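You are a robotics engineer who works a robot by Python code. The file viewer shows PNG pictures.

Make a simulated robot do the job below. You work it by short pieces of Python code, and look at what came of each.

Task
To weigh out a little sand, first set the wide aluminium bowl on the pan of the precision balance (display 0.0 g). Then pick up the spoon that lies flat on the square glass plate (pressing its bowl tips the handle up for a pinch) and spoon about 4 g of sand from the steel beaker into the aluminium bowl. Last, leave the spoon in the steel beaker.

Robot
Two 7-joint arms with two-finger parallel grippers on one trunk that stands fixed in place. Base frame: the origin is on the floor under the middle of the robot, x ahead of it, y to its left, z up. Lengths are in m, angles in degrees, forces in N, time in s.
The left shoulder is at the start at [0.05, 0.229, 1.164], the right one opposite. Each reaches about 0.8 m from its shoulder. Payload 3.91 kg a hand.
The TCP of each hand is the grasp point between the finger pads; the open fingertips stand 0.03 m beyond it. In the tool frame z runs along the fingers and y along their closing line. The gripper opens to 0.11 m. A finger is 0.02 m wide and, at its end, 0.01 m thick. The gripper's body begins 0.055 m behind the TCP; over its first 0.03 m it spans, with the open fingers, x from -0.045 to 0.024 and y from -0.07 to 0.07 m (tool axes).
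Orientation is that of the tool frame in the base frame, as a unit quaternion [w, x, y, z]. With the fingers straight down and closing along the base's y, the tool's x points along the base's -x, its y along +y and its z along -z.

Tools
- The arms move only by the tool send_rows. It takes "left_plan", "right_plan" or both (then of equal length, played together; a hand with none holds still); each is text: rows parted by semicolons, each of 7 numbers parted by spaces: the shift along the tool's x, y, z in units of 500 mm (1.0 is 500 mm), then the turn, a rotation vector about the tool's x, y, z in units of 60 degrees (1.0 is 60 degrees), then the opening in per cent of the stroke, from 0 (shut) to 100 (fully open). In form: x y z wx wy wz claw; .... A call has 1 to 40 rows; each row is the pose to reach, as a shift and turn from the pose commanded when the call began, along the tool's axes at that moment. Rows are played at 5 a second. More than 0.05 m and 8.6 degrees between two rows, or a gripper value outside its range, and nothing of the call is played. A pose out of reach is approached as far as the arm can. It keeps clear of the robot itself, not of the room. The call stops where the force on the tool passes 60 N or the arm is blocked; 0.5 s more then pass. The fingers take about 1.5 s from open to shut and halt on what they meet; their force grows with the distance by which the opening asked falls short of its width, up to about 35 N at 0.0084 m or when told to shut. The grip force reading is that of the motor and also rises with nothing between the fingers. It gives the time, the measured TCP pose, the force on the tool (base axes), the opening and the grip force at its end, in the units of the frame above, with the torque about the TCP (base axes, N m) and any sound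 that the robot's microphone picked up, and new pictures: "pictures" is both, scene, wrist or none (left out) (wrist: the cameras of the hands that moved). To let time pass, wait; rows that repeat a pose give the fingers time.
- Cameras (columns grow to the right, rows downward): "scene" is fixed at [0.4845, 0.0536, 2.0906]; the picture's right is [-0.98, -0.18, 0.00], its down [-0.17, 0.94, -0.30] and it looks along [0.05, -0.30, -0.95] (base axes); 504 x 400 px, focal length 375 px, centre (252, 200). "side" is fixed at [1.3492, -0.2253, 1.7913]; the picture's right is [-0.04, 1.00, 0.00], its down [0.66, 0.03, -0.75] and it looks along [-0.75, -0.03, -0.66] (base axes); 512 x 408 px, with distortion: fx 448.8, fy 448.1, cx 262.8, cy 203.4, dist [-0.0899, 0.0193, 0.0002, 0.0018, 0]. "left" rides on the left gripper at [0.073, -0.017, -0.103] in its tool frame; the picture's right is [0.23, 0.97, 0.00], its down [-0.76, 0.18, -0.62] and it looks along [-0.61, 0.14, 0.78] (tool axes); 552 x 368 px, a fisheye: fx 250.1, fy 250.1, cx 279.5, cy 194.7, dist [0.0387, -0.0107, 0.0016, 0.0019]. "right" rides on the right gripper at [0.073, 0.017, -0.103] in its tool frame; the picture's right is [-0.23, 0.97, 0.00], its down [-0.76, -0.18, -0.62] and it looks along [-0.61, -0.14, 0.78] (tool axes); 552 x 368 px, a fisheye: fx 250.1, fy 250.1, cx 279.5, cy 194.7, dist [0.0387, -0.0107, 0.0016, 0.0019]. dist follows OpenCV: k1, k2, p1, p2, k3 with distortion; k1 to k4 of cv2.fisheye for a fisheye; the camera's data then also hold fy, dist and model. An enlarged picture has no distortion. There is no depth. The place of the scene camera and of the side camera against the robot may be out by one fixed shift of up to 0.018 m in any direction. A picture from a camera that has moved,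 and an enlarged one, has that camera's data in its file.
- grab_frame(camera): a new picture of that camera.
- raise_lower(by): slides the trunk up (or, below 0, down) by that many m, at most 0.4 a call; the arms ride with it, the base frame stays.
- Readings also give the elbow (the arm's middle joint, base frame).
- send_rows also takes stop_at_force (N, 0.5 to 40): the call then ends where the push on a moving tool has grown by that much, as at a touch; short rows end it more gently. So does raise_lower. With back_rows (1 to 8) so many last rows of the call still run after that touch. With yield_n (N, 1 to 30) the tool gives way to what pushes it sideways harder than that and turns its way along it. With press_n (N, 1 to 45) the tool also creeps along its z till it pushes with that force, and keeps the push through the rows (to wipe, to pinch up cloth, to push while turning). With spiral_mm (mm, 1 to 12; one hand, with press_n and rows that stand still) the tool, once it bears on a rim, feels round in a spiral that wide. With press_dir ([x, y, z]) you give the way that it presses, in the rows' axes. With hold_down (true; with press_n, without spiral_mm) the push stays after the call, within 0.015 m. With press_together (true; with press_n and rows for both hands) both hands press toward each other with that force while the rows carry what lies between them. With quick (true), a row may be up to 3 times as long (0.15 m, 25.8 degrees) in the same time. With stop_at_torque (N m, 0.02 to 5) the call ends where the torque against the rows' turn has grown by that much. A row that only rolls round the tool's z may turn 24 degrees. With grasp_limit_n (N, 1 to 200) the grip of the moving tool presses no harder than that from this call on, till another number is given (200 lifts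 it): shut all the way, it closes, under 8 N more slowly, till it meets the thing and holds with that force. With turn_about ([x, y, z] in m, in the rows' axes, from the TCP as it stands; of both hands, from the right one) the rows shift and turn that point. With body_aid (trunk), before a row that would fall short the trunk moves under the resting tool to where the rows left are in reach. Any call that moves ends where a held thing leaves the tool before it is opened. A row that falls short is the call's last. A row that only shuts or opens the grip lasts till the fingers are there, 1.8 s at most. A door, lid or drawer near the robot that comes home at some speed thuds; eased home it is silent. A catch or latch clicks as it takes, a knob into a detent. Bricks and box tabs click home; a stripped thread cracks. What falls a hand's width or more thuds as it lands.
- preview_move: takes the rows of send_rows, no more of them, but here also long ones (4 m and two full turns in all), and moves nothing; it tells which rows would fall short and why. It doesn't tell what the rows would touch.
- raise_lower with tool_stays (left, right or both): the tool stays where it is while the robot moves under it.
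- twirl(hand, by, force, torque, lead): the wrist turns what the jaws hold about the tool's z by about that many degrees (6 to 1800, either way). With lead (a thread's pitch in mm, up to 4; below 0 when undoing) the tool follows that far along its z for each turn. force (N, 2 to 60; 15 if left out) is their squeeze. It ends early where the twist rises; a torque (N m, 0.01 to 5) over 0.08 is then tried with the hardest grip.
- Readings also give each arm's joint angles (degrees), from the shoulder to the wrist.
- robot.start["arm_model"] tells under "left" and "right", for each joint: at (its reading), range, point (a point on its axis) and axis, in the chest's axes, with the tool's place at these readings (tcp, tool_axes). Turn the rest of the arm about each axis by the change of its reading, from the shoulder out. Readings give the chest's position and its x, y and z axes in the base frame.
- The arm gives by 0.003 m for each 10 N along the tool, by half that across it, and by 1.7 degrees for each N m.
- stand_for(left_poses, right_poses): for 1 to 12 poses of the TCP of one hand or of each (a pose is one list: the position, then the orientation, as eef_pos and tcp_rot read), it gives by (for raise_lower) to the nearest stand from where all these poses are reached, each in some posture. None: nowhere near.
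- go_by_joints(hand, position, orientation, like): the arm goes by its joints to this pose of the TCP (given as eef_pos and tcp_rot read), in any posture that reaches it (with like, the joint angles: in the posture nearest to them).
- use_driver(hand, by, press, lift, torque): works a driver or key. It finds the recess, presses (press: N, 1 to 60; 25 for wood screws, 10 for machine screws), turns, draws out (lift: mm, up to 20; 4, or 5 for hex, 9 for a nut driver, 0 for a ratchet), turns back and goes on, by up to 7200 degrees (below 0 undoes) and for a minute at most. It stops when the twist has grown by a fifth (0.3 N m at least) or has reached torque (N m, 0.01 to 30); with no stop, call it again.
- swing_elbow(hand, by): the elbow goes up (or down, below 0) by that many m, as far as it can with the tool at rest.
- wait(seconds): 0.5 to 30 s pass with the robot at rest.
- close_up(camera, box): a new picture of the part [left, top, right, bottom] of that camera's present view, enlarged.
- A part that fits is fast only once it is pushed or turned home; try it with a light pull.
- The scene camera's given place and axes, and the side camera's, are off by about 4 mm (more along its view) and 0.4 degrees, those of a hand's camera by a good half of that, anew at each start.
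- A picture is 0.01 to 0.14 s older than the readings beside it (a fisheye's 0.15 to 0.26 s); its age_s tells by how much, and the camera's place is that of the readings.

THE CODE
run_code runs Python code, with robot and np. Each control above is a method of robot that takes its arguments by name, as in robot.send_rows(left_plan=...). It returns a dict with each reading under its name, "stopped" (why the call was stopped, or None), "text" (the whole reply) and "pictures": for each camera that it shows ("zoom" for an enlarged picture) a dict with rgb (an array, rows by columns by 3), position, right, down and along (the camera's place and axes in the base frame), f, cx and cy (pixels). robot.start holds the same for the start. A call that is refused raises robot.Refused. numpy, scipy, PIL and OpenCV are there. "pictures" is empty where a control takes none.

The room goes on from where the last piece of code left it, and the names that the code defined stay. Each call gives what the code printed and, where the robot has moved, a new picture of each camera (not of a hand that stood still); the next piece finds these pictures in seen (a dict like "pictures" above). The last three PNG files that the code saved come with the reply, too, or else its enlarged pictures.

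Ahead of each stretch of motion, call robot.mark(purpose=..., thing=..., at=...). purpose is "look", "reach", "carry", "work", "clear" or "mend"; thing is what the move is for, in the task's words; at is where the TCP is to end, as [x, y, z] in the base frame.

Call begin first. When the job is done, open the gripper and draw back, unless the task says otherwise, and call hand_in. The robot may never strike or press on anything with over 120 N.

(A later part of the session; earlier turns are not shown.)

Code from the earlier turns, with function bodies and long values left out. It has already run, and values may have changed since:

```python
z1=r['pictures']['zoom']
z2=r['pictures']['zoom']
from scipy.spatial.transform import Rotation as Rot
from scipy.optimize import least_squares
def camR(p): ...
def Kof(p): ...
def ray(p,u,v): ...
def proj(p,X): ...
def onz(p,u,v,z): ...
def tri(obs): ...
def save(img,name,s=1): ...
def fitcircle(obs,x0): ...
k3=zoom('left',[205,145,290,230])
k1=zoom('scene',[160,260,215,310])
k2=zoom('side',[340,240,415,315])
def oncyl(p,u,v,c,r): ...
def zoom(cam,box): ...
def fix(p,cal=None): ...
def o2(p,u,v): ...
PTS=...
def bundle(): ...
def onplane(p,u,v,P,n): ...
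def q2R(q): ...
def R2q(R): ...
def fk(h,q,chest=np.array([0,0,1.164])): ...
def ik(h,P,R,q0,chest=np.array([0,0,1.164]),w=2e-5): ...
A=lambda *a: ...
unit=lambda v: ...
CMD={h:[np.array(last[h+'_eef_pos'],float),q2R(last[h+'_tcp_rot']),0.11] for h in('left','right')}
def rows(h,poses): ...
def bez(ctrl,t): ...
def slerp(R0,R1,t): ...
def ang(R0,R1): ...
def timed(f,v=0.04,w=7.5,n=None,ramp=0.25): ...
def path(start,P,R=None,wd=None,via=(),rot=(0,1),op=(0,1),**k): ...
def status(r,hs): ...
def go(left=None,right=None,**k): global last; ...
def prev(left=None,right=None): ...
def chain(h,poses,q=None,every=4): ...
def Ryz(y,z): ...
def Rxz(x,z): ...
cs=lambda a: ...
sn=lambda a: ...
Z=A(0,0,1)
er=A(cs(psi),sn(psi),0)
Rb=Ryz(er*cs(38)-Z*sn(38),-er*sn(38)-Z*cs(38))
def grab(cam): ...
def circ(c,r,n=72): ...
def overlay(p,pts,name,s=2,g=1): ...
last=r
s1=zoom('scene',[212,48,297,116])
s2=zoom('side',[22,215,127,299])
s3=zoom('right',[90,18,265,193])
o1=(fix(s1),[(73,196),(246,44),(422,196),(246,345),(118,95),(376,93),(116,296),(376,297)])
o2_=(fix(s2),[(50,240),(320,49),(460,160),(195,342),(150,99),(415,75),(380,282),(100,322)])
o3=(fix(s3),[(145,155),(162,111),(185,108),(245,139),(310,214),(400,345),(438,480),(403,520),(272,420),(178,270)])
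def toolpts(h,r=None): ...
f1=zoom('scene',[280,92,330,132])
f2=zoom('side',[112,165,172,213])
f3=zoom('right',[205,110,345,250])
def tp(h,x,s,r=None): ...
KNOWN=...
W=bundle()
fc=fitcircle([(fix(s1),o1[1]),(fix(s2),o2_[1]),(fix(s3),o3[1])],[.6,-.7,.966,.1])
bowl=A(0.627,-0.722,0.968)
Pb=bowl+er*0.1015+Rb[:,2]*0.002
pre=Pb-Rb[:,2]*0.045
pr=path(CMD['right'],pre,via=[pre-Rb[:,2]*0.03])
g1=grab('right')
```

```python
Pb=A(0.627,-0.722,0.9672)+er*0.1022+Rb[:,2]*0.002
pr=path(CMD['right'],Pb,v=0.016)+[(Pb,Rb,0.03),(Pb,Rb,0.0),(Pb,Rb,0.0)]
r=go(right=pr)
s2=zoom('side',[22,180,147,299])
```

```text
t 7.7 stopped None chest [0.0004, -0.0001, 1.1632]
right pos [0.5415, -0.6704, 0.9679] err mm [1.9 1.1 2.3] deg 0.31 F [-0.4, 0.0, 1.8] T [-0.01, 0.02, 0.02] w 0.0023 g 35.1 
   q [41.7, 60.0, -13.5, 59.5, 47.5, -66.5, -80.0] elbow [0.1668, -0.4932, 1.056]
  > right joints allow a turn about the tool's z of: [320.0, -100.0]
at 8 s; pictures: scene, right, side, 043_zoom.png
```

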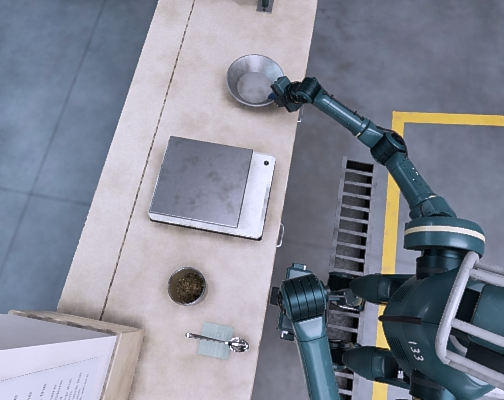

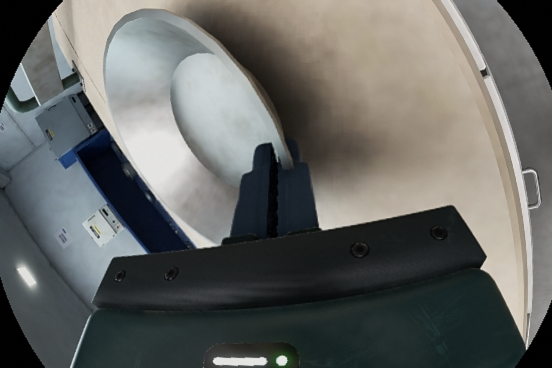

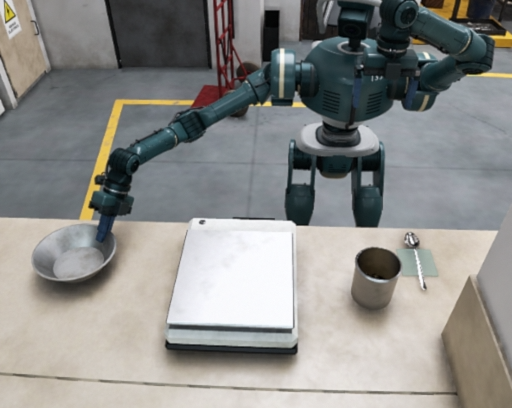

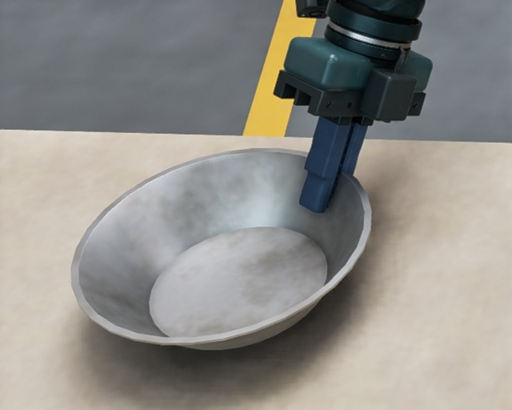

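```python
def fittilt(obs,x0,r):
    def res(q):
        n=unit([q[3],q[4],1]); return [np.linalg.norm(onplane(p,u,v,q[:3],n)-q[:3])-r for p,pts in obs for u,v in pts]
    s=least_squares(res,x0); return s.x,np.round(np.array(res(s.x))*1000,1)
g1=grab('right')
ft=fittilt([(fix(s2),[(70,268),(260,148),(372,218),(185,345),(140,183),(320,297),(100,322),(200,157)]),(fix(g1),[(104,60),(150,9),(120,20),(200,25),(250,75),(125,150),(170,213),(205,240)])],[.62,-.72,.975,0,0],0.1045); print(ft)
nb=unit([ft[0][3],ft[0][4],1]); print(np.degrees(np.arccos(nb[2])))
def circ3(c,n,r,k=72):
    a=unit(np.cross(n,[0,1,0.01])); b=np.cross(n,a); return [c+r*(a*cs(t)+b*sn(t)) for t in np.arange(k)*360/k]
pts=circ3(ft[0][:3],nb,.1045)+circ3(ft[0][:3]-nb*.0465,nb,.064)
overlay(g1,pts,'g1.png'); overlay(zoom('scene',[212,48,297,116]),pts,'g2.png')
```

```text
(array([ 0.6204, -0.7217,  0.9755, -0.0997,  0.0224]), array([-0.7,  1. , -0.3,  4.9, -0.6,  2.1, -0.5,  1.2,  0.3,  1.5,  2.3,  1.9,  1.3, -1. ,  3.2, -0.6]))
5.831538073393587
at 8 s; pictures: g1.png, g2.png
```

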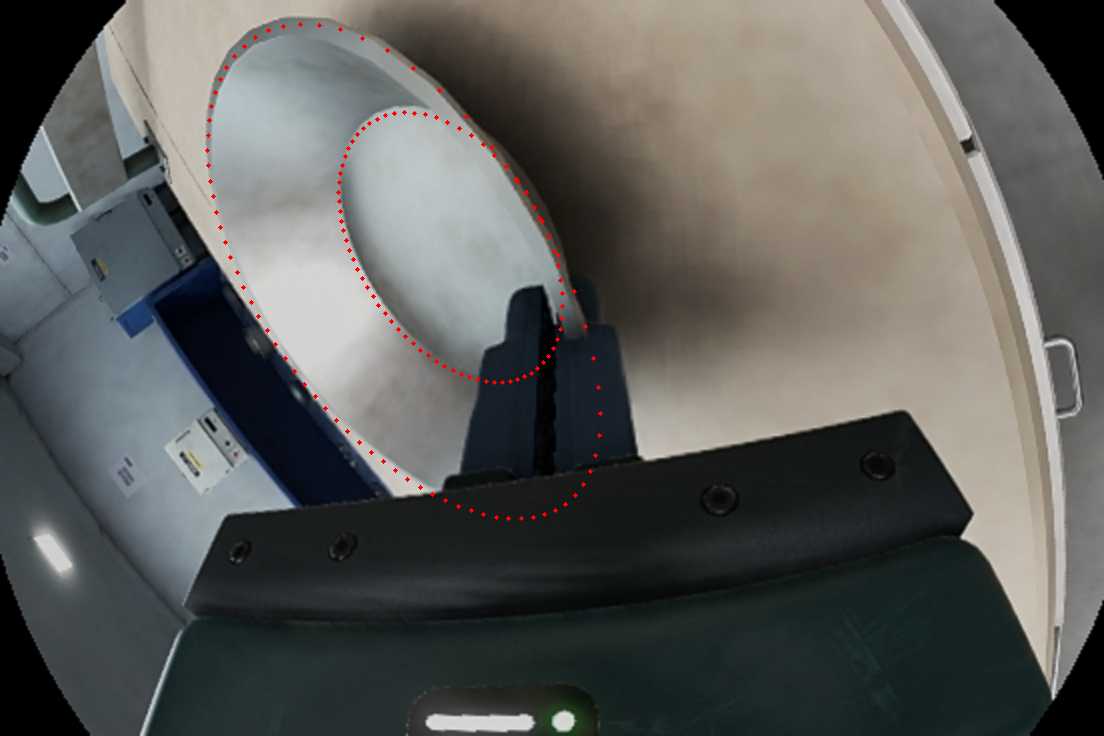

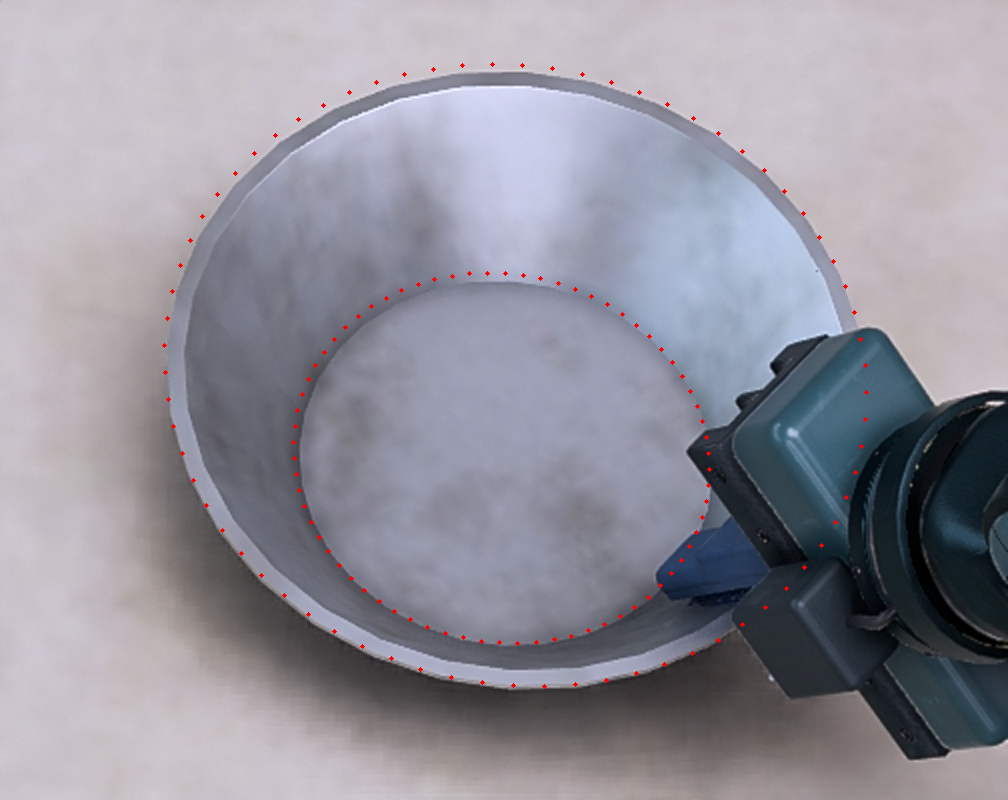

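```python
Pm=np.array(last['right_eef_pos']); Rm=q2R(last['right_tcp_rot'])
ct=Rm.T@(ft[0][:3]+A(-.0005,.001,0)-Pm); nt=Rm.T@nb
Rp=Rot.from_rotvec(unit(np.cross(nb,Z))*np.radians(5)).as_matrix()@Rb
tgt=A(0.69,-0.29,1.0645); Pp=tgt-Rp@ct
P0=CMD['right'][0]; P1=Pp+Z*0.02
pr=path(CMD['right'],P1,Rp,via=[P0+Z*0.2,P1+A(0,-0.06,0.06)],rot=(0.1,0.8),v=0.036)
for P,R,_ in pr: print(P+R@ct)
prev(right=pr)
robot.mark(purpose='carry',thing='wide aluminium bowl',at=Pp.tolist())
r=go(right=pr)
Pm=np.array(last['right_eef_pos']); Rm=q2R(last['right_tcp_rot'])
pts=circ3(Pm+Rm@ct,Rm@nt,.1045)+circ3(Pm+Rm@(ct-nt*.0465),Rm@nt,.064)
g1=grab('right'); s1=zoom('scene',[165,140,275,230]); s2=zoom('side',[175,195,305,300])
overlay(g1,pts,'g1.png'); overlay(s1,pts,'g2.png'); overlay(s2,pts,'g3.png')
```

```text
[ 0.6177 -0.7221  0.977 ]
[ 0.6178 -0.7215  0.9876]
[ 0.6183 -0.7188  1.005 ]
[ 0.6198 -0.7111  1.0283]
[ 0.623  -0.6948  1.0546]
[ 0.6277 -0.67    1.0782]
[ 0.6333 -0.6408  1.0961]
[ 0.6392 -0.6091  1.1092]
[ 0.6453 -0.5759  1.1184]
[ 0.6515 -0.542   1.1243]
[ 0.6577 -0.5076  1.1276]
[ 0.6638 -0.473   1.1285]
[ 0.6697 -0.4384  1.1271]
[ 0.6754 -0.4039  1.1234]
[ 0.6808 -0.3696  1.1172]
[ 0.6852 -0.3393  1.1094]
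[ 0.688  -0.3164  1.101 ]
[ 0.6895 -0.301   1.093 ]
[ 0.69   -0.2925  1.0868]
[ 0.69   -0.29    1.0845]
[20] every row is in reach
t 12.2 stopped None chest [0.0007, -0.0004, 1.1632]
right pos [0.6106, -0.2387, 1.0829] err mm [-0.9  0.6 -1.4] deg 0.12 F [0.0, 0.1, -0.6] T [0.05, 0.12, 0.0] w 0.0023 g 34.7 
   q [68.6, 22.2, -38.9, 83.7, 24.9, -112.1, -36.3] elbow [0.325, -0.3366, 1.0718]
  > right joints allow a turn about the tool's z of: [250.0, -150.0]
at 12 s; pictures: scene, right, side, g1.png, g2.png, g3.png
```

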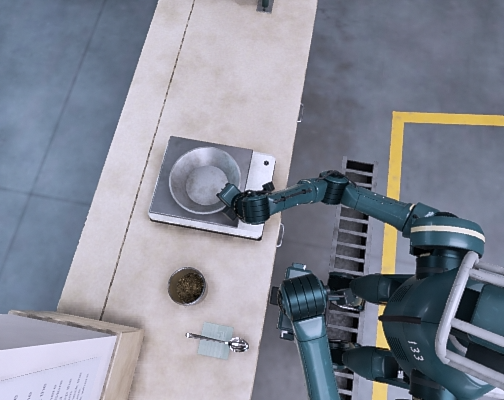

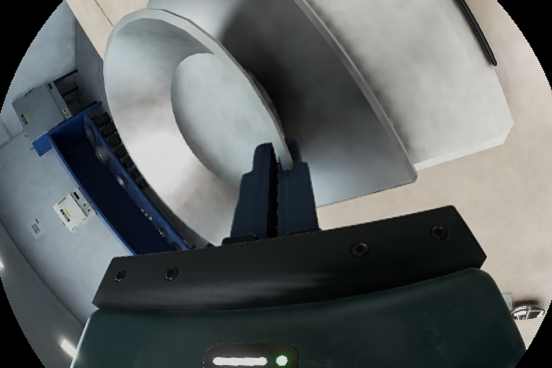

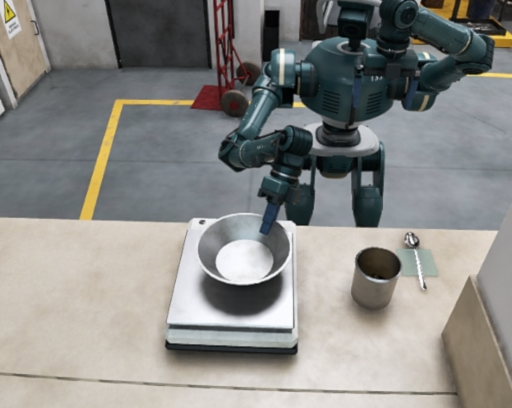

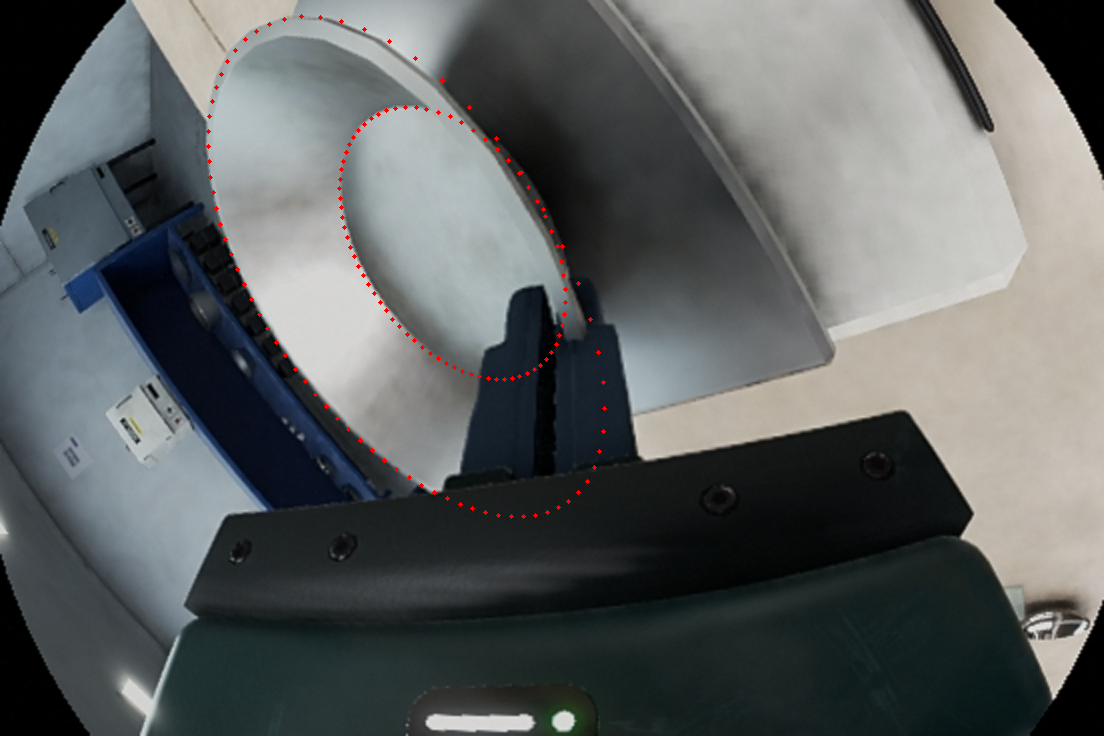

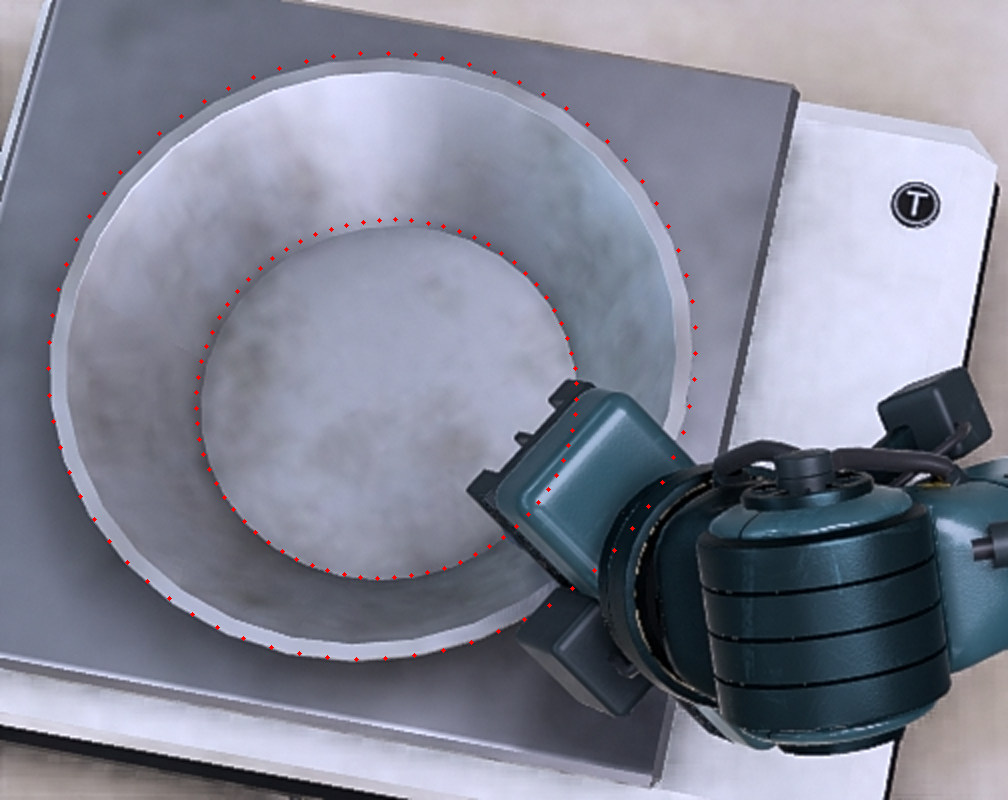

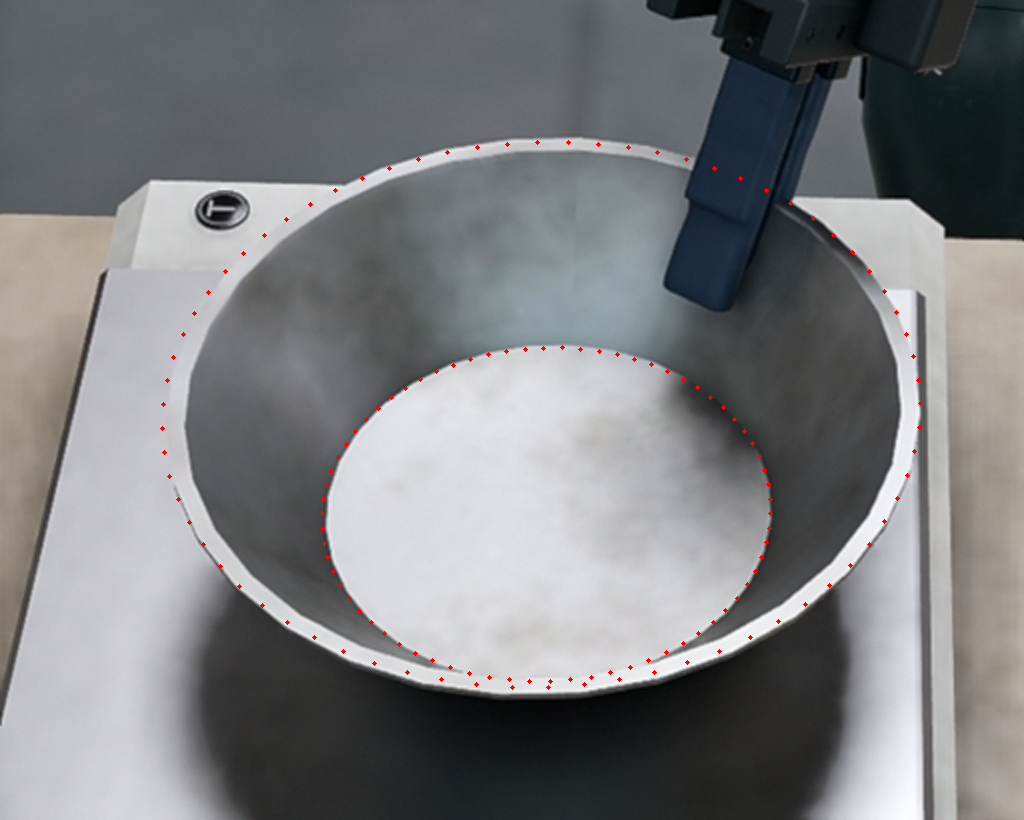

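```python
Rp2=Rot.from_rotvec(unit(np.cross(nb,Z))*np.radians(5.5)).as_matrix()@Rb
pr=[(Pp+Z*d,Rp2,0) for d in (0.016,0.011,0.007,0.0045,0.003,0.0015,0,-0.001,-0.002)]
r=go(right=pr,stop_at_force=2.5)
```

```text
t 14.1 stopped stopped in row 7 (right hand): the force on the tool changed by as much as was asked; the commanded pose now lies on the row's line, as far along as the tool got chest [0.0007, -0.0003, 1.1632]
right pos [0.6123, -0.2379, 1.0681] err mm [0.8 1.4 5.8] deg 0.59 F [-0.1, 0.2, -0.6] T [0.01, -0.03, 0.04] w 0.0023 g 35.3 
   q [66.7, 22.7, -39.1, 84.2, 24.5, -110.6, -35.8] elbow [0.3243, -0.3377, 1.0614]
  > right joints allow a turn about the tool's z of: [250.0, -150.0]
  > stopped in row 7 (right hand): the force on the tool changed by as much as was asked; the commanded pose now lies on the row's line, as far along as the tool got
at 14 s; pictures: scene, right, side
```

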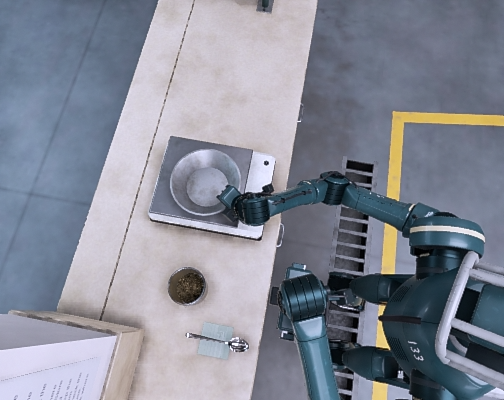

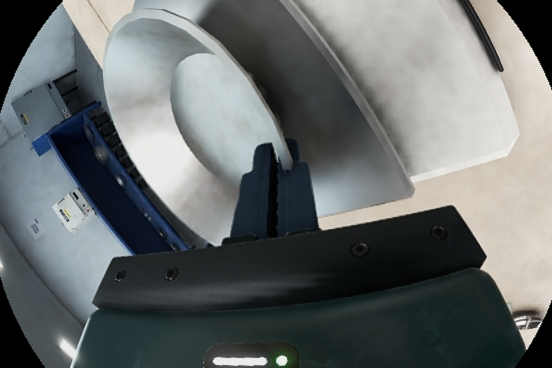

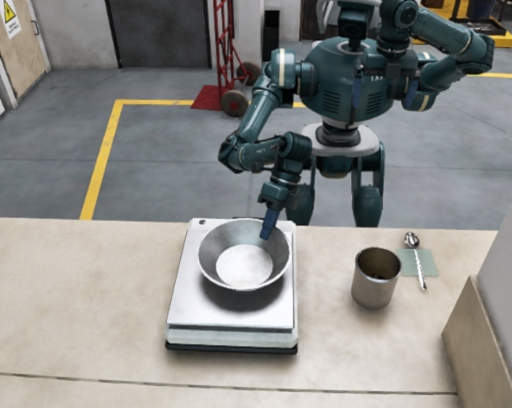

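```python
TZ=0.9185
sx=unit(np.r_[(W['hend']-W['tip'])[:2],0]); sy=np.cross(Z,sx)
Rpr=Rxz(-sx,sy*sn(8)-Z*cs(8))
edge0=W['tip']+sx*0.005-sy*0.001; edge0[2]=0.9328
def press_tcp(e): return e-Rpr@A(-0.01,0,0.03)
P0,R0,_=CMD['right']
rel=[(P0,R0,0.026),(P0,R0,0.026)]
Pa=press_tcp(edge0+Z*0.02)
def fr(t):
    P=bez([P0,P0-R0[:,2]*0.09,P0-R0[:,2]*0.16,Pa+A(0,-0.05,0.18),Pa+Z*0.08,Pa],t)
    return P,slerp(R0,Rpr,np.clip((t-0.12)/0.7,0,1)),0.026+(0.007-0.026)*np.clip((t-0.35)/0.3,0,1)
pr=rel+timed(fr,n=26)
Rl=Rxz(sx*cs(22)+Z*sn(22),-sy*cs(14)-Z*sn(14)); Pl=A(0.59,0.25,1.035)
L0=CMD['left'][0]
for via,rot in (([A(.46,.2,1.2)],(0.1,1)),([A(.45,.1,1.15),A(.52,.25,1.08)],(0.1,1)),([A(.45,.1,1.15),A(.52,.25,1.08)],(0.,1))):
    pl=path(CMD['left'],Pl,Rl,0.04,via=via,rot=rot,w=8.3,v=0.045,ramp=0.12)
    prev(left=pl)
prev(right=pr)
for P,R,w in pr[:10]: print(R0.T@(P-P0),round(ang(R,R0),1),w)
```

```text
[24] every row is in reach
[25] every row is in reach
[23] every row is in reach
[28] right hand would fall short: row 16, 17, 18, 19, 20, 21, 22, 23, 24, 25, 26, 27, 28 (row 16: the arm would meet the other arm; short by 0.023 m and 4.0 degrees; another posture of the arm reaches the last pose; with body_aid the robot looks for a place from which the rows are in reach)
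[0. 0. 0.] 0.0 0.026
[0. 0. 0.] 0.0 0.026
[-0.      0.     -0.0022] 0.0 0.026
[-0.      0.     -0.0087] 0.0 0.026
[-0.0002  0.0001 -0.0194] 0.0 0.026
[-0.0009  0.0008 -0.0344] 0.0 0.026
[-0.0033  0.0029 -0.0529] 0.4 0.026
[-0.0076  0.0066 -0.0701] 4.8 0.026
[-0.0154  0.0135 -0.0891] 9.9 0.026
[-0.0266  0.0235 -0.1072] 15.1 0.026
at 14 s; pictures: scene, side
```

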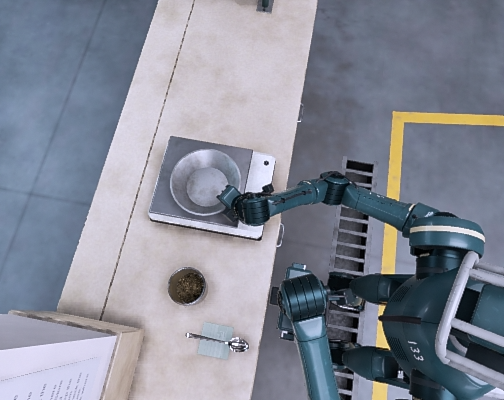

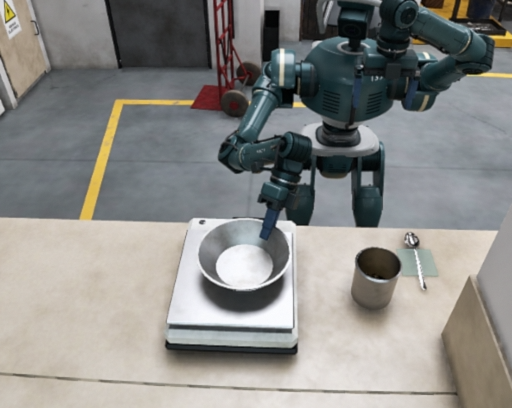

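```python
Pc=P0-R0[:,2]*0.06
robot.mark(purpose='clear',thing='wide aluminium bowl',at=Pc.tolist())
r=go(right=[(P0,R0,0.026)]+path((P0,R0,0.026),Pc,v=0.022))
pl=path(CMD['left'],Pl,Rl,0.04,via=[A(.46,.22,1.2)],rot=(0.08,1),w=8.3,v=0.045,ramp=0.12)
pr=path(CMD['right'],Pa,Rpr,0.007,via=[Pc+A(-.06,.06,.01),Pa+A(0,-.03,0.12)],rot=(0,0.85),op=(0.1,0.5),n=len(pl),ramp=0.35)
prev(left=pl,right=pr)
def skel(h,q):
    P,R,pts=fk(h,q); k=[pts[1],pts[3],pts[5],P+R[:,2]*.03]
    out=[a+(b-a)*t for a,b in zip(k,k[1:]) for t in np.linspace(0,1,15)]
    return np.array(out)
ql=np.array(last['left_joint angles']);qr=np.array(last['right_joint angles'])
for a,b in zip(pl,pr):
    ql,e1=ik('left',a[0],a[1],ql); qr,e2=ik('right',b[0],b[1],qr)
    print(a[0],b[0],'%.3f'%np.linalg.norm(skel('left',ql)[:,None]-skel('right',qr)[None],axis=2).min(),fk('right',qr)[2][3])
```

```text
t 16.0 stopped None chest [0.0005, -0.0003, 1.1631]
right pos [0.5834, -0.2227, 1.1191] err mm [-1.  -2.3  0.9] deg 0.43 F [-0.3, 0.5, -1.1] T [0.0, 0.02, -0.03] w 0.0258 g 0.0 
   q [78.2, 27.3, -50.3, 88.3, 39.5, -115.1, -26.1] elbow [0.3288, -0.36, 1.1166]
  > right joints allow a turn about the tool's z of: [190.0, -160.0]
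[24, 24] every row is in reach
[0.4181 0.0228 1.3001] [ 0.5837 -0.2197  1.1184] 0.203 [ 0.3292 -0.3571  1.1177]
[0.4229 0.043  1.2893] [ 0.5816 -0.2175  1.1187] 0.218 [ 0.3293 -0.3583  1.1221]
[0.4276 0.0602 1.2793] [ 0.5782 -0.2135  1.1191] 0.229 [ 0.3297 -0.3597  1.1292]
[0.4326 0.0765 1.2691] [ 0.5734 -0.2071  1.1197] 0.238 [ 0.3303 -0.3604  1.1383]
[0.438  0.0922 1.2587] [ 0.5674 -0.1979  1.1201] 0.245 [ 0.3315 -0.3594  1.1487]
[0.4437 0.1071 1.248 ] [ 0.5602 -0.185   1.1202] 0.249 [ 0.3335 -0.3558  1.1595]
[0.4498 0.1213 1.2371] [ 0.552  -0.1678  1.1197] 0.250 [ 0.3366 -0.3488  1.1697]
[0.4562 0.1347 1.2259] [ 0.5427 -0.1458  1.1183] 0.248 [ 0.3407 -0.3375  1.178 ]
[0.463  0.1475 1.2145] [ 0.5331 -0.1193  1.1156] 0.240 [ 0.3458 -0.322   1.183 ]
[0.4701 0.1596 1.2029] [ 0.5242 -0.092   1.1117] 0.227 [ 0.3507 -0.3044  1.1836]
[0.4776 0.1709 1.1909] [ 0.5161 -0.0647  1.1067] 0.213 [ 0.355  -0.2856  1.1804]
[0.4855 0.1815 1.1788] [ 0.5088 -0.0374  1.1005] 0.196 [ 0.3581 -0.2666  1.1759]
[0.4937 0.1914 1.1663] [ 0.502  -0.0102  1.093 ] 0.179 [ 0.36   -0.2478  1.1701]
[0.5023 0.2006 1.1536] [0.4958 0.0166 1.084 ] 0.161 [ 0.3606 -0.2296  1.1635]
[0.5112 0.2091 1.1407] [0.4901 0.0428 1.0731] 0.145 [ 0.3601 -0.2125  1.1556]
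[0.5205 0.2169 1.1275] [0.4852 0.0676 1.0601] 0.130 [ 0.3585 -0.1972  1.1464]
[0.5301 0.2239 1.1141] [0.4815 0.0878 1.0467] 0.122 [ 0.3564 -0.1859  1.1368]
[0.5401 0.2302 1.1004] [0.479  0.103  1.0338] 0.119 [ 0.3543 -0.1784  1.1275]
[0.5504 0.2358 1.0865] [0.4772 0.1152 1.0204] 0.120 [ 0.352  -0.1701  1.1212]
[0.5611 0.2407 1.0723] [0.4761 0.124  1.0077] 0.125 [ 0.3498 -0.1633  1.1162]
[0.5722 0.2449 1.0579] [0.4755 0.1294 0.9971] 0.133 [ 0.3481 -0.1591  1.1117]
[0.582  0.248  1.0452] [0.4753 0.1325 0.989 ] 0.142 [ 0.3469 -0.1568  1.1082]
[0.588  0.2495 1.0375] [0.4753 0.134  0.9841] 0.147 [ 0.3462 -0.1557  1.106 ]
[0.59  0.25  1.035] [0.4753 0.1344 0.9825] 0.149 [ 0.346  -0.1554  1.1053]
at 16 s; pictures: scene, right, side
```

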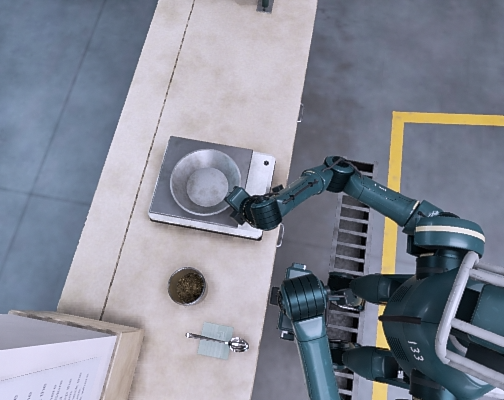

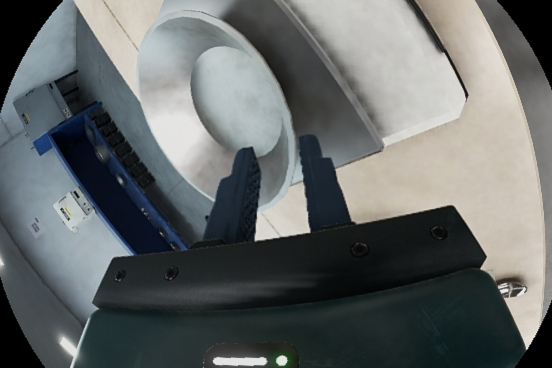

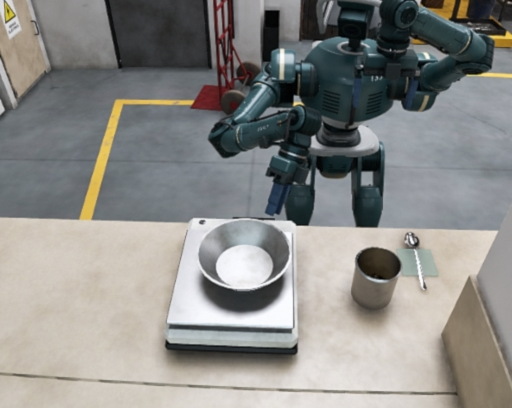

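```python
robot.mark(purpose='reach',thing='spoon',at=Pa.tolist())
r=go(left=pl,right=pr)
gl=grab('left'); gr=grab('right')
pts=[W[k] for k in('pl1','pl2','pl3','pl4','tip','hend')]
overlay(gl,pts+toolpts('right'),'g1.png'); overlay(gr,pts,'g2.png')
```

```text
t 21.1 stopped None chest [0.0006, -0.0003, 1.1629]
left pos [0.5902, 0.2492, 1.0368] err mm [ 0.2 -0.8  1.8] deg 0.30 F [1.0, 0.3, 0.7] T [-0.02, -0.01, -0.02] w 0.0407 g 0.0 
   q [91.9, 44.6, -115.7, 51.3, 8.1, 77.4, -38.7] elbow [0.2843, 0.4346, 1.1649]
right pos [0.4752, 0.1344, 0.9839] err mm [-0.1  0.   1.4] deg 0.69 F [0.2, 0.3, -0.1] T [-0.03, 0.02, -0.04] w 0.0074 g 0.1 
   q [87.4, -8.1, -84.0, 61.9, 88.1, -87.2, 69.2] elbow [0.3538, -0.1669, 1.1511]
  > left joints allow a turn about the tool's z of: [140.0, -220.0]
  > right joints allow a turn about the tool's z of: [100.0, -240.0]
at 21 s; pictures: scene, right, left, side, g1.png, g2.png
```

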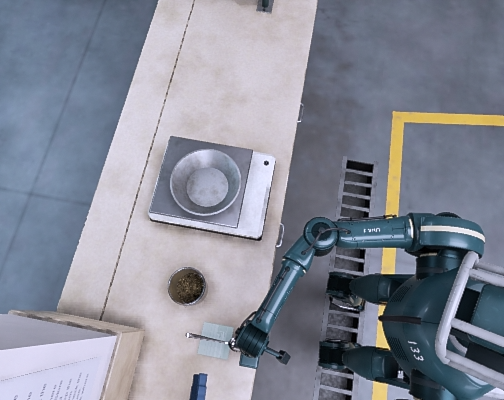

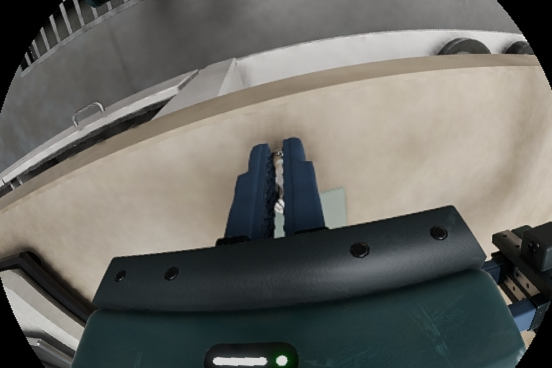

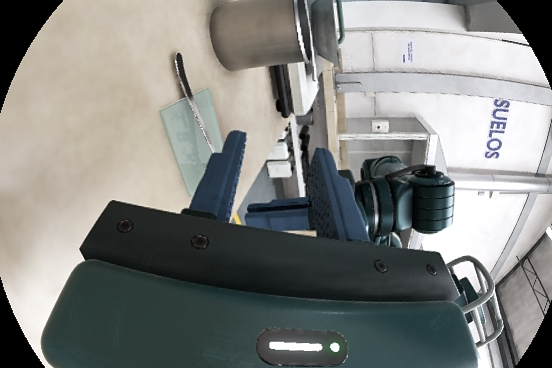

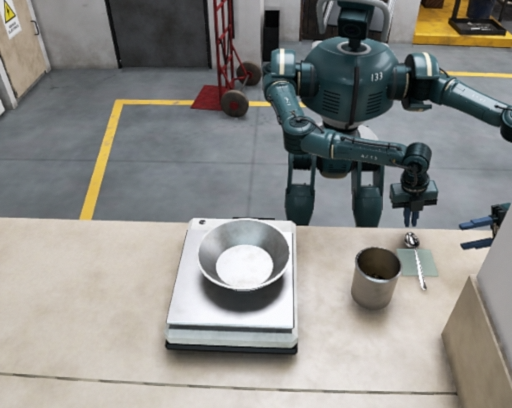

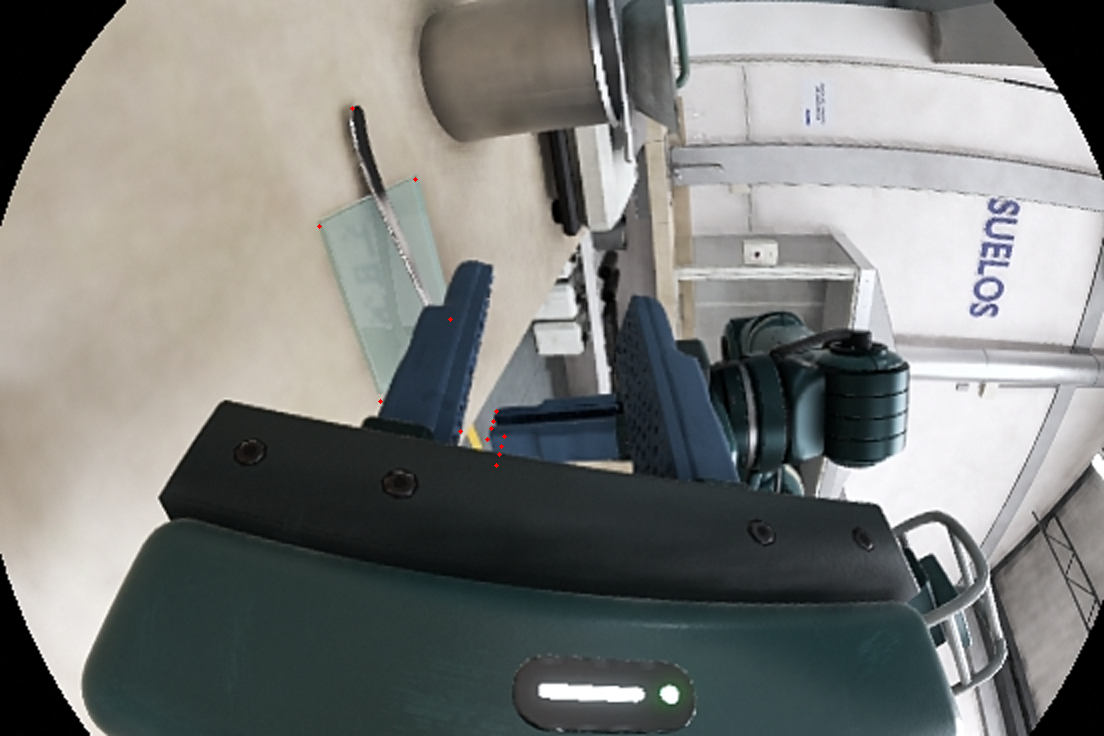

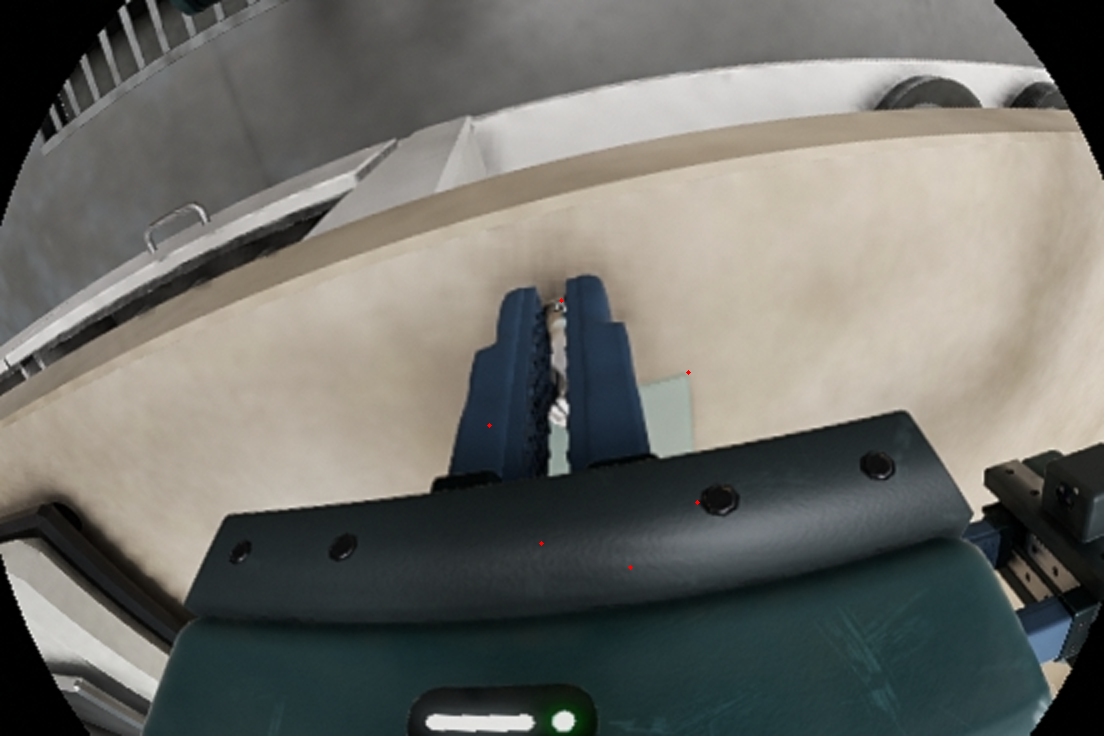

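```python
f1=zoom('side',[377,200,447,256]); f2=zoom('left',[140,40,290,190]); f3=zoom('right',[250,120,360,230])
overlay(f1,pts+toolpts('right'),'f1.png'); overlay(f2,pts+toolpts('left'),'f2.png'); overlay(f3,pts+toolpts('right'),'f3.png',g=0.7)
print(np.array(toolpts('right')))
```

```text
[[0.4849 0.1349 0.9536]
 [0.4649 0.1347 0.9538]
 [0.4849 0.125  0.9522]
 [0.4649 0.1248 0.9524]
 [0.4848 0.1422 0.9546]
 [0.4648 0.142  0.9548]
 [0.4847 0.1521 0.9559]
 [0.4647 0.152  0.9562]]
at 21 s; pictures: f1.png, f2.png, f3.png
```

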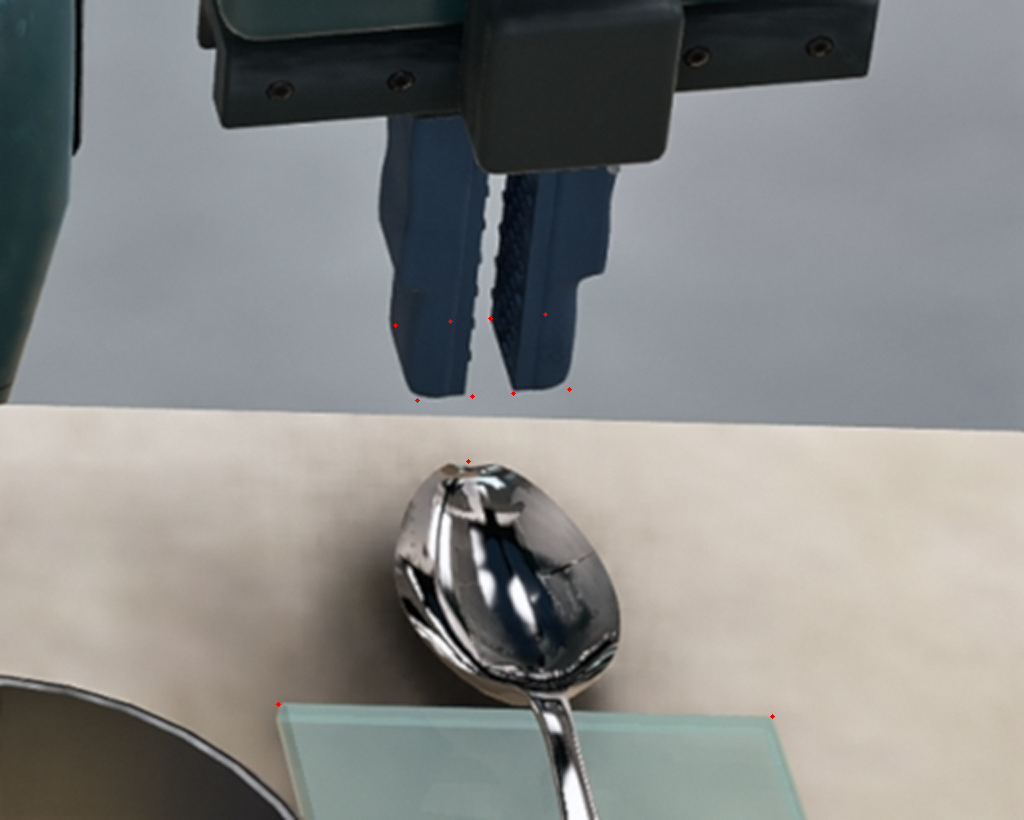

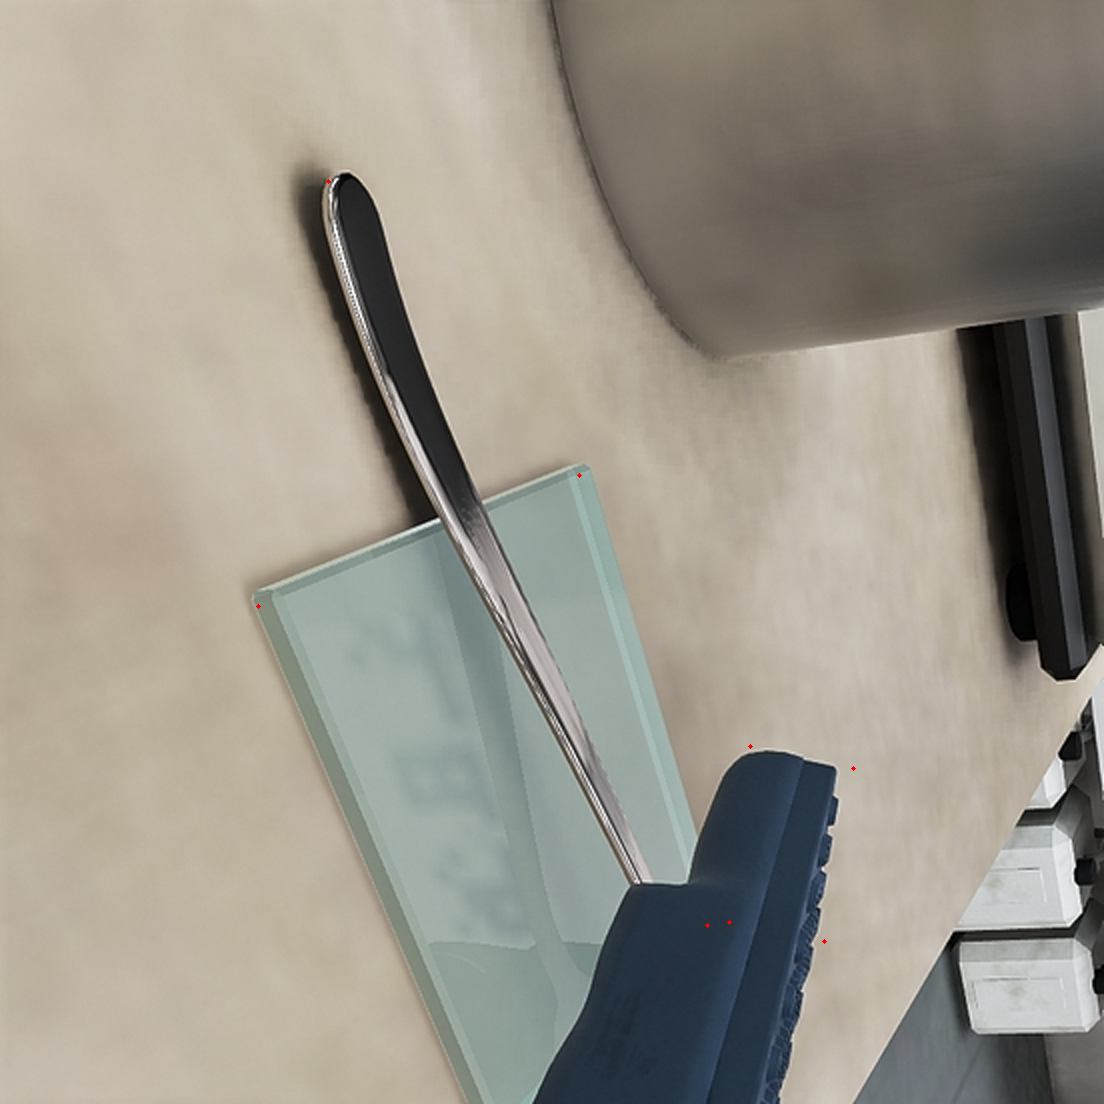

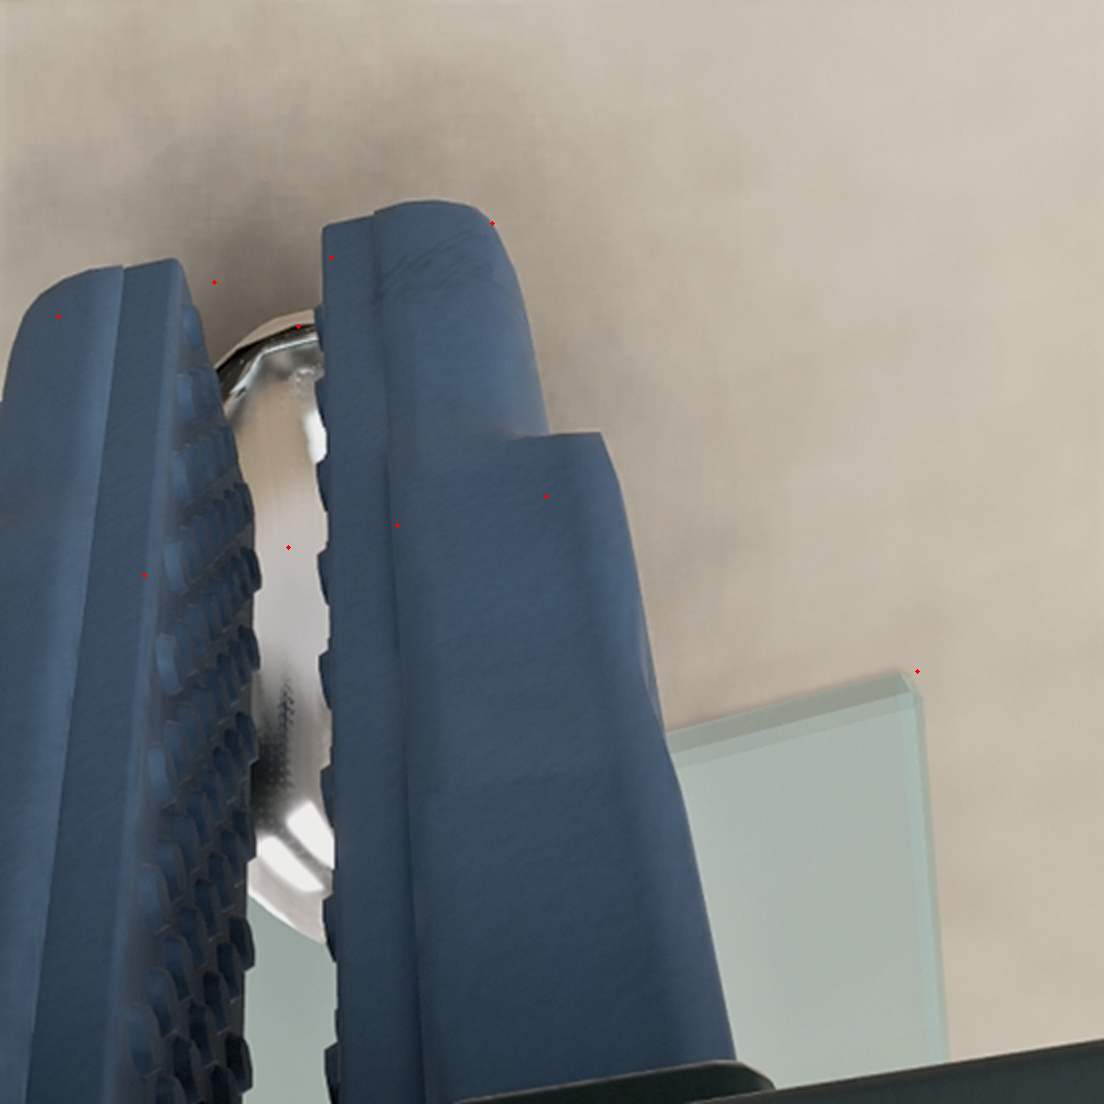

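```python
PTS['pl3'].append(o2(f2,269,589)); PTS['pl4'].append(o2(f2,589,465)); PTS['hend'].append(o2(f2,342,172))
PTS['pl2'].append(o2(f3,915,688)); PTS['tip'].append(o2(f3,298,320))
KNOWN+=[(tp('right',-.01,-1),o2(f1,464,394)),(tp('right',-.01,1),o2(f1,515,390)),(tp('right',.01,-1),o2(f3,178,258)),(tp('right',.01,1),o2(f3,323,224)),(tp('left',.01,-1),o2(f2,837,767))]
W=bundle()
ax=W['hend']-W['tip']; n=unit(np.cross(ax,Z))
for u,v in [(342,172),(357,230),(380,310),(412,400),(462,505),(520,625),(580,750),(640,872)]:
    print('L',onplane(fix(f2),u/2-.25,v/2-.25,W['tip'],n))
print('plate bottom corner',onplane(fix(f2),251/2-.25,597/2-.25,W['pl3'],n))
print('beaker',fitcircle([(fix(k1),[(93,210),(245,55),(398,210),(245,365)]),(fix(k2),[(131,115),(230,36),(391,155),(280,230)]),(fix(k3),[(113,368),(275,252),(445,375),(285,501)])],[0.65,0.02,1.02,0.05]))
print('beaker base',fitcircle([(fix(z2),[(90,280),(110,322),(170,349),(225,335)]),(fix(z1),[(227,125),(210,165)]),(fix(k3),[(300,83),(215,115),(400,125)]),(fix(f2),[(277,10),(289,75),(324,145)])],[0.65,0.02,0.925,0.05]))
```

```text
cost 26.44423124604615
scene [-1.081   1.58   -4.2783  1.6523 -1.0221 -3.6163]
side [-1.2622  0.6093  3.3424 -2.5267 -0.8656  2.1193]
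left [ 0.8099  0.6804 -0.95   -3.3935 -0.5755  0.361 ]
right [ 0.3574  0.1286  0.3308 -1.7139 -3.3488  0.9553]
shift [ 1.8282  6.0515 -1.8336]
pl1 [0.5355 0.096  0.9222] [0.4, 0.4, 0.7]
pl2 [0.5356 0.1854 0.9231] [0.3, 0.2, 0.3, 0.4]
pl3 [0.6255 0.1856 0.9235] [0.3, 0.1, 0.1, 0.4]
pl4 [0.6254 0.0961 0.9237] [0.3, 0.2, 0.1, 0.2]
pan1 [ 0.5785 -0.4365  1.0153] [0.6, 0.8, 0.7]
pan2 [ 0.579  -0.1829  1.0164] [0.7, 0.6, 0.2]
pan3 [ 0.8419 -0.1828  1.0159] [0.5, 0.5]
pan4 [ 0.8419 -0.436   1.0169] [0.2, 0.2]
T [ 0.528  -0.41    0.9949] [0.7, 0.3, 0.5]
hend [0.6709 0.1411 0.9246] [0.6, 0.7, 0.3, 0.2]
tip [0.4811 0.1398 0.9319] [1.0, 0.2, 0.5, 0.6]
L [0.6708 0.1411 0.9246]
L [0.664  0.1411 0.9239]
L [0.6541 0.141  0.9231]
L [0.6422 0.1409 0.9233]
L [0.6271 0.1408 0.9257]
L [0.6085 0.1407 0.9287]
L [0.5874 0.1405 0.9322]
L [0.5648 0.1404 0.9361]
plate bottom corner [0.625  0.1856 0.9203]
beaker (array([0.6816, 0.0099, 1.027 , 0.053 ]), array([-0.3, -0.4,  0.3, -0. , -0.3, -0.4,  0.2, -0.1,  0.9, -0. ,  0. ,  0.2]))
beaker base (array([0.6815, 0.0101, 0.9191, 0.048 ]), array([ 0. , -0.2, -0.4,  0.8, -0.1,  0.5,  0.8,  0.1, -1.4, -1.3,  1.8, -0.7]))
at 21 s; pictures: none, as the robot has not moved
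```

```python
TZ=0.9195
es=[A(.4865,.139,.947),A(.4868,.139,.940),A(.4868,.139,.9355),A(.4868,.139,.933),A(.4862,.1387,.931),A(.4855,.1384,.929),A(.4845,.138,.927)]
pr=[(press_tcp(e),Rpr,0.007) for e in es]
robot.mark(purpose='work',thing='spoon',at=pr[-1][0].tolist())
r=go(right=pr,stop_at_force=4)
f1=zoom('side',[367,205,467,285]); f2=zoom('left',[140,20,360,240]); f3=zoom('scene',[178,312,262,379])
overlay(f1,toolpts('right'),'f1.png'); overlay(f2,[],'f2.png'); overlay(f3,[],'f3.png')
print(np.array(toolpts('right')))
```

```text
t 23.0 stopped None chest [0.0005, -0.0004, 1.1633]
right pos [0.4742, 0.1343, 0.9585] err mm [-0.3  0.6  1.8] deg 0.57 F [-0.8, -0.6, 1.7] T [0.01, -0.02, 0.02] w 0.0075 g 0.6 
   q [85.5, -7.7, -86.6, 62.2, 87.7, -84.2, 69.1] elbow [0.3548, -0.167, 1.1403]
  > right joints allow a turn about the tool's z of: [100.0, -240.0]
[[0.4839 0.1349 0.9282]
 [0.4639 0.1348 0.9284]
 [0.484  0.125  0.9268]
 [0.464  0.1249 0.9269]
 [0.4839 0.1423 0.9292]
 [0.4639 0.1422 0.9294]
 [0.4838 0.1522 0.9307]
 [0.4638 0.1521 0.9308]]
at 23 s; pictures: scene, right, side, f1.png, f2.png, f3.png
```

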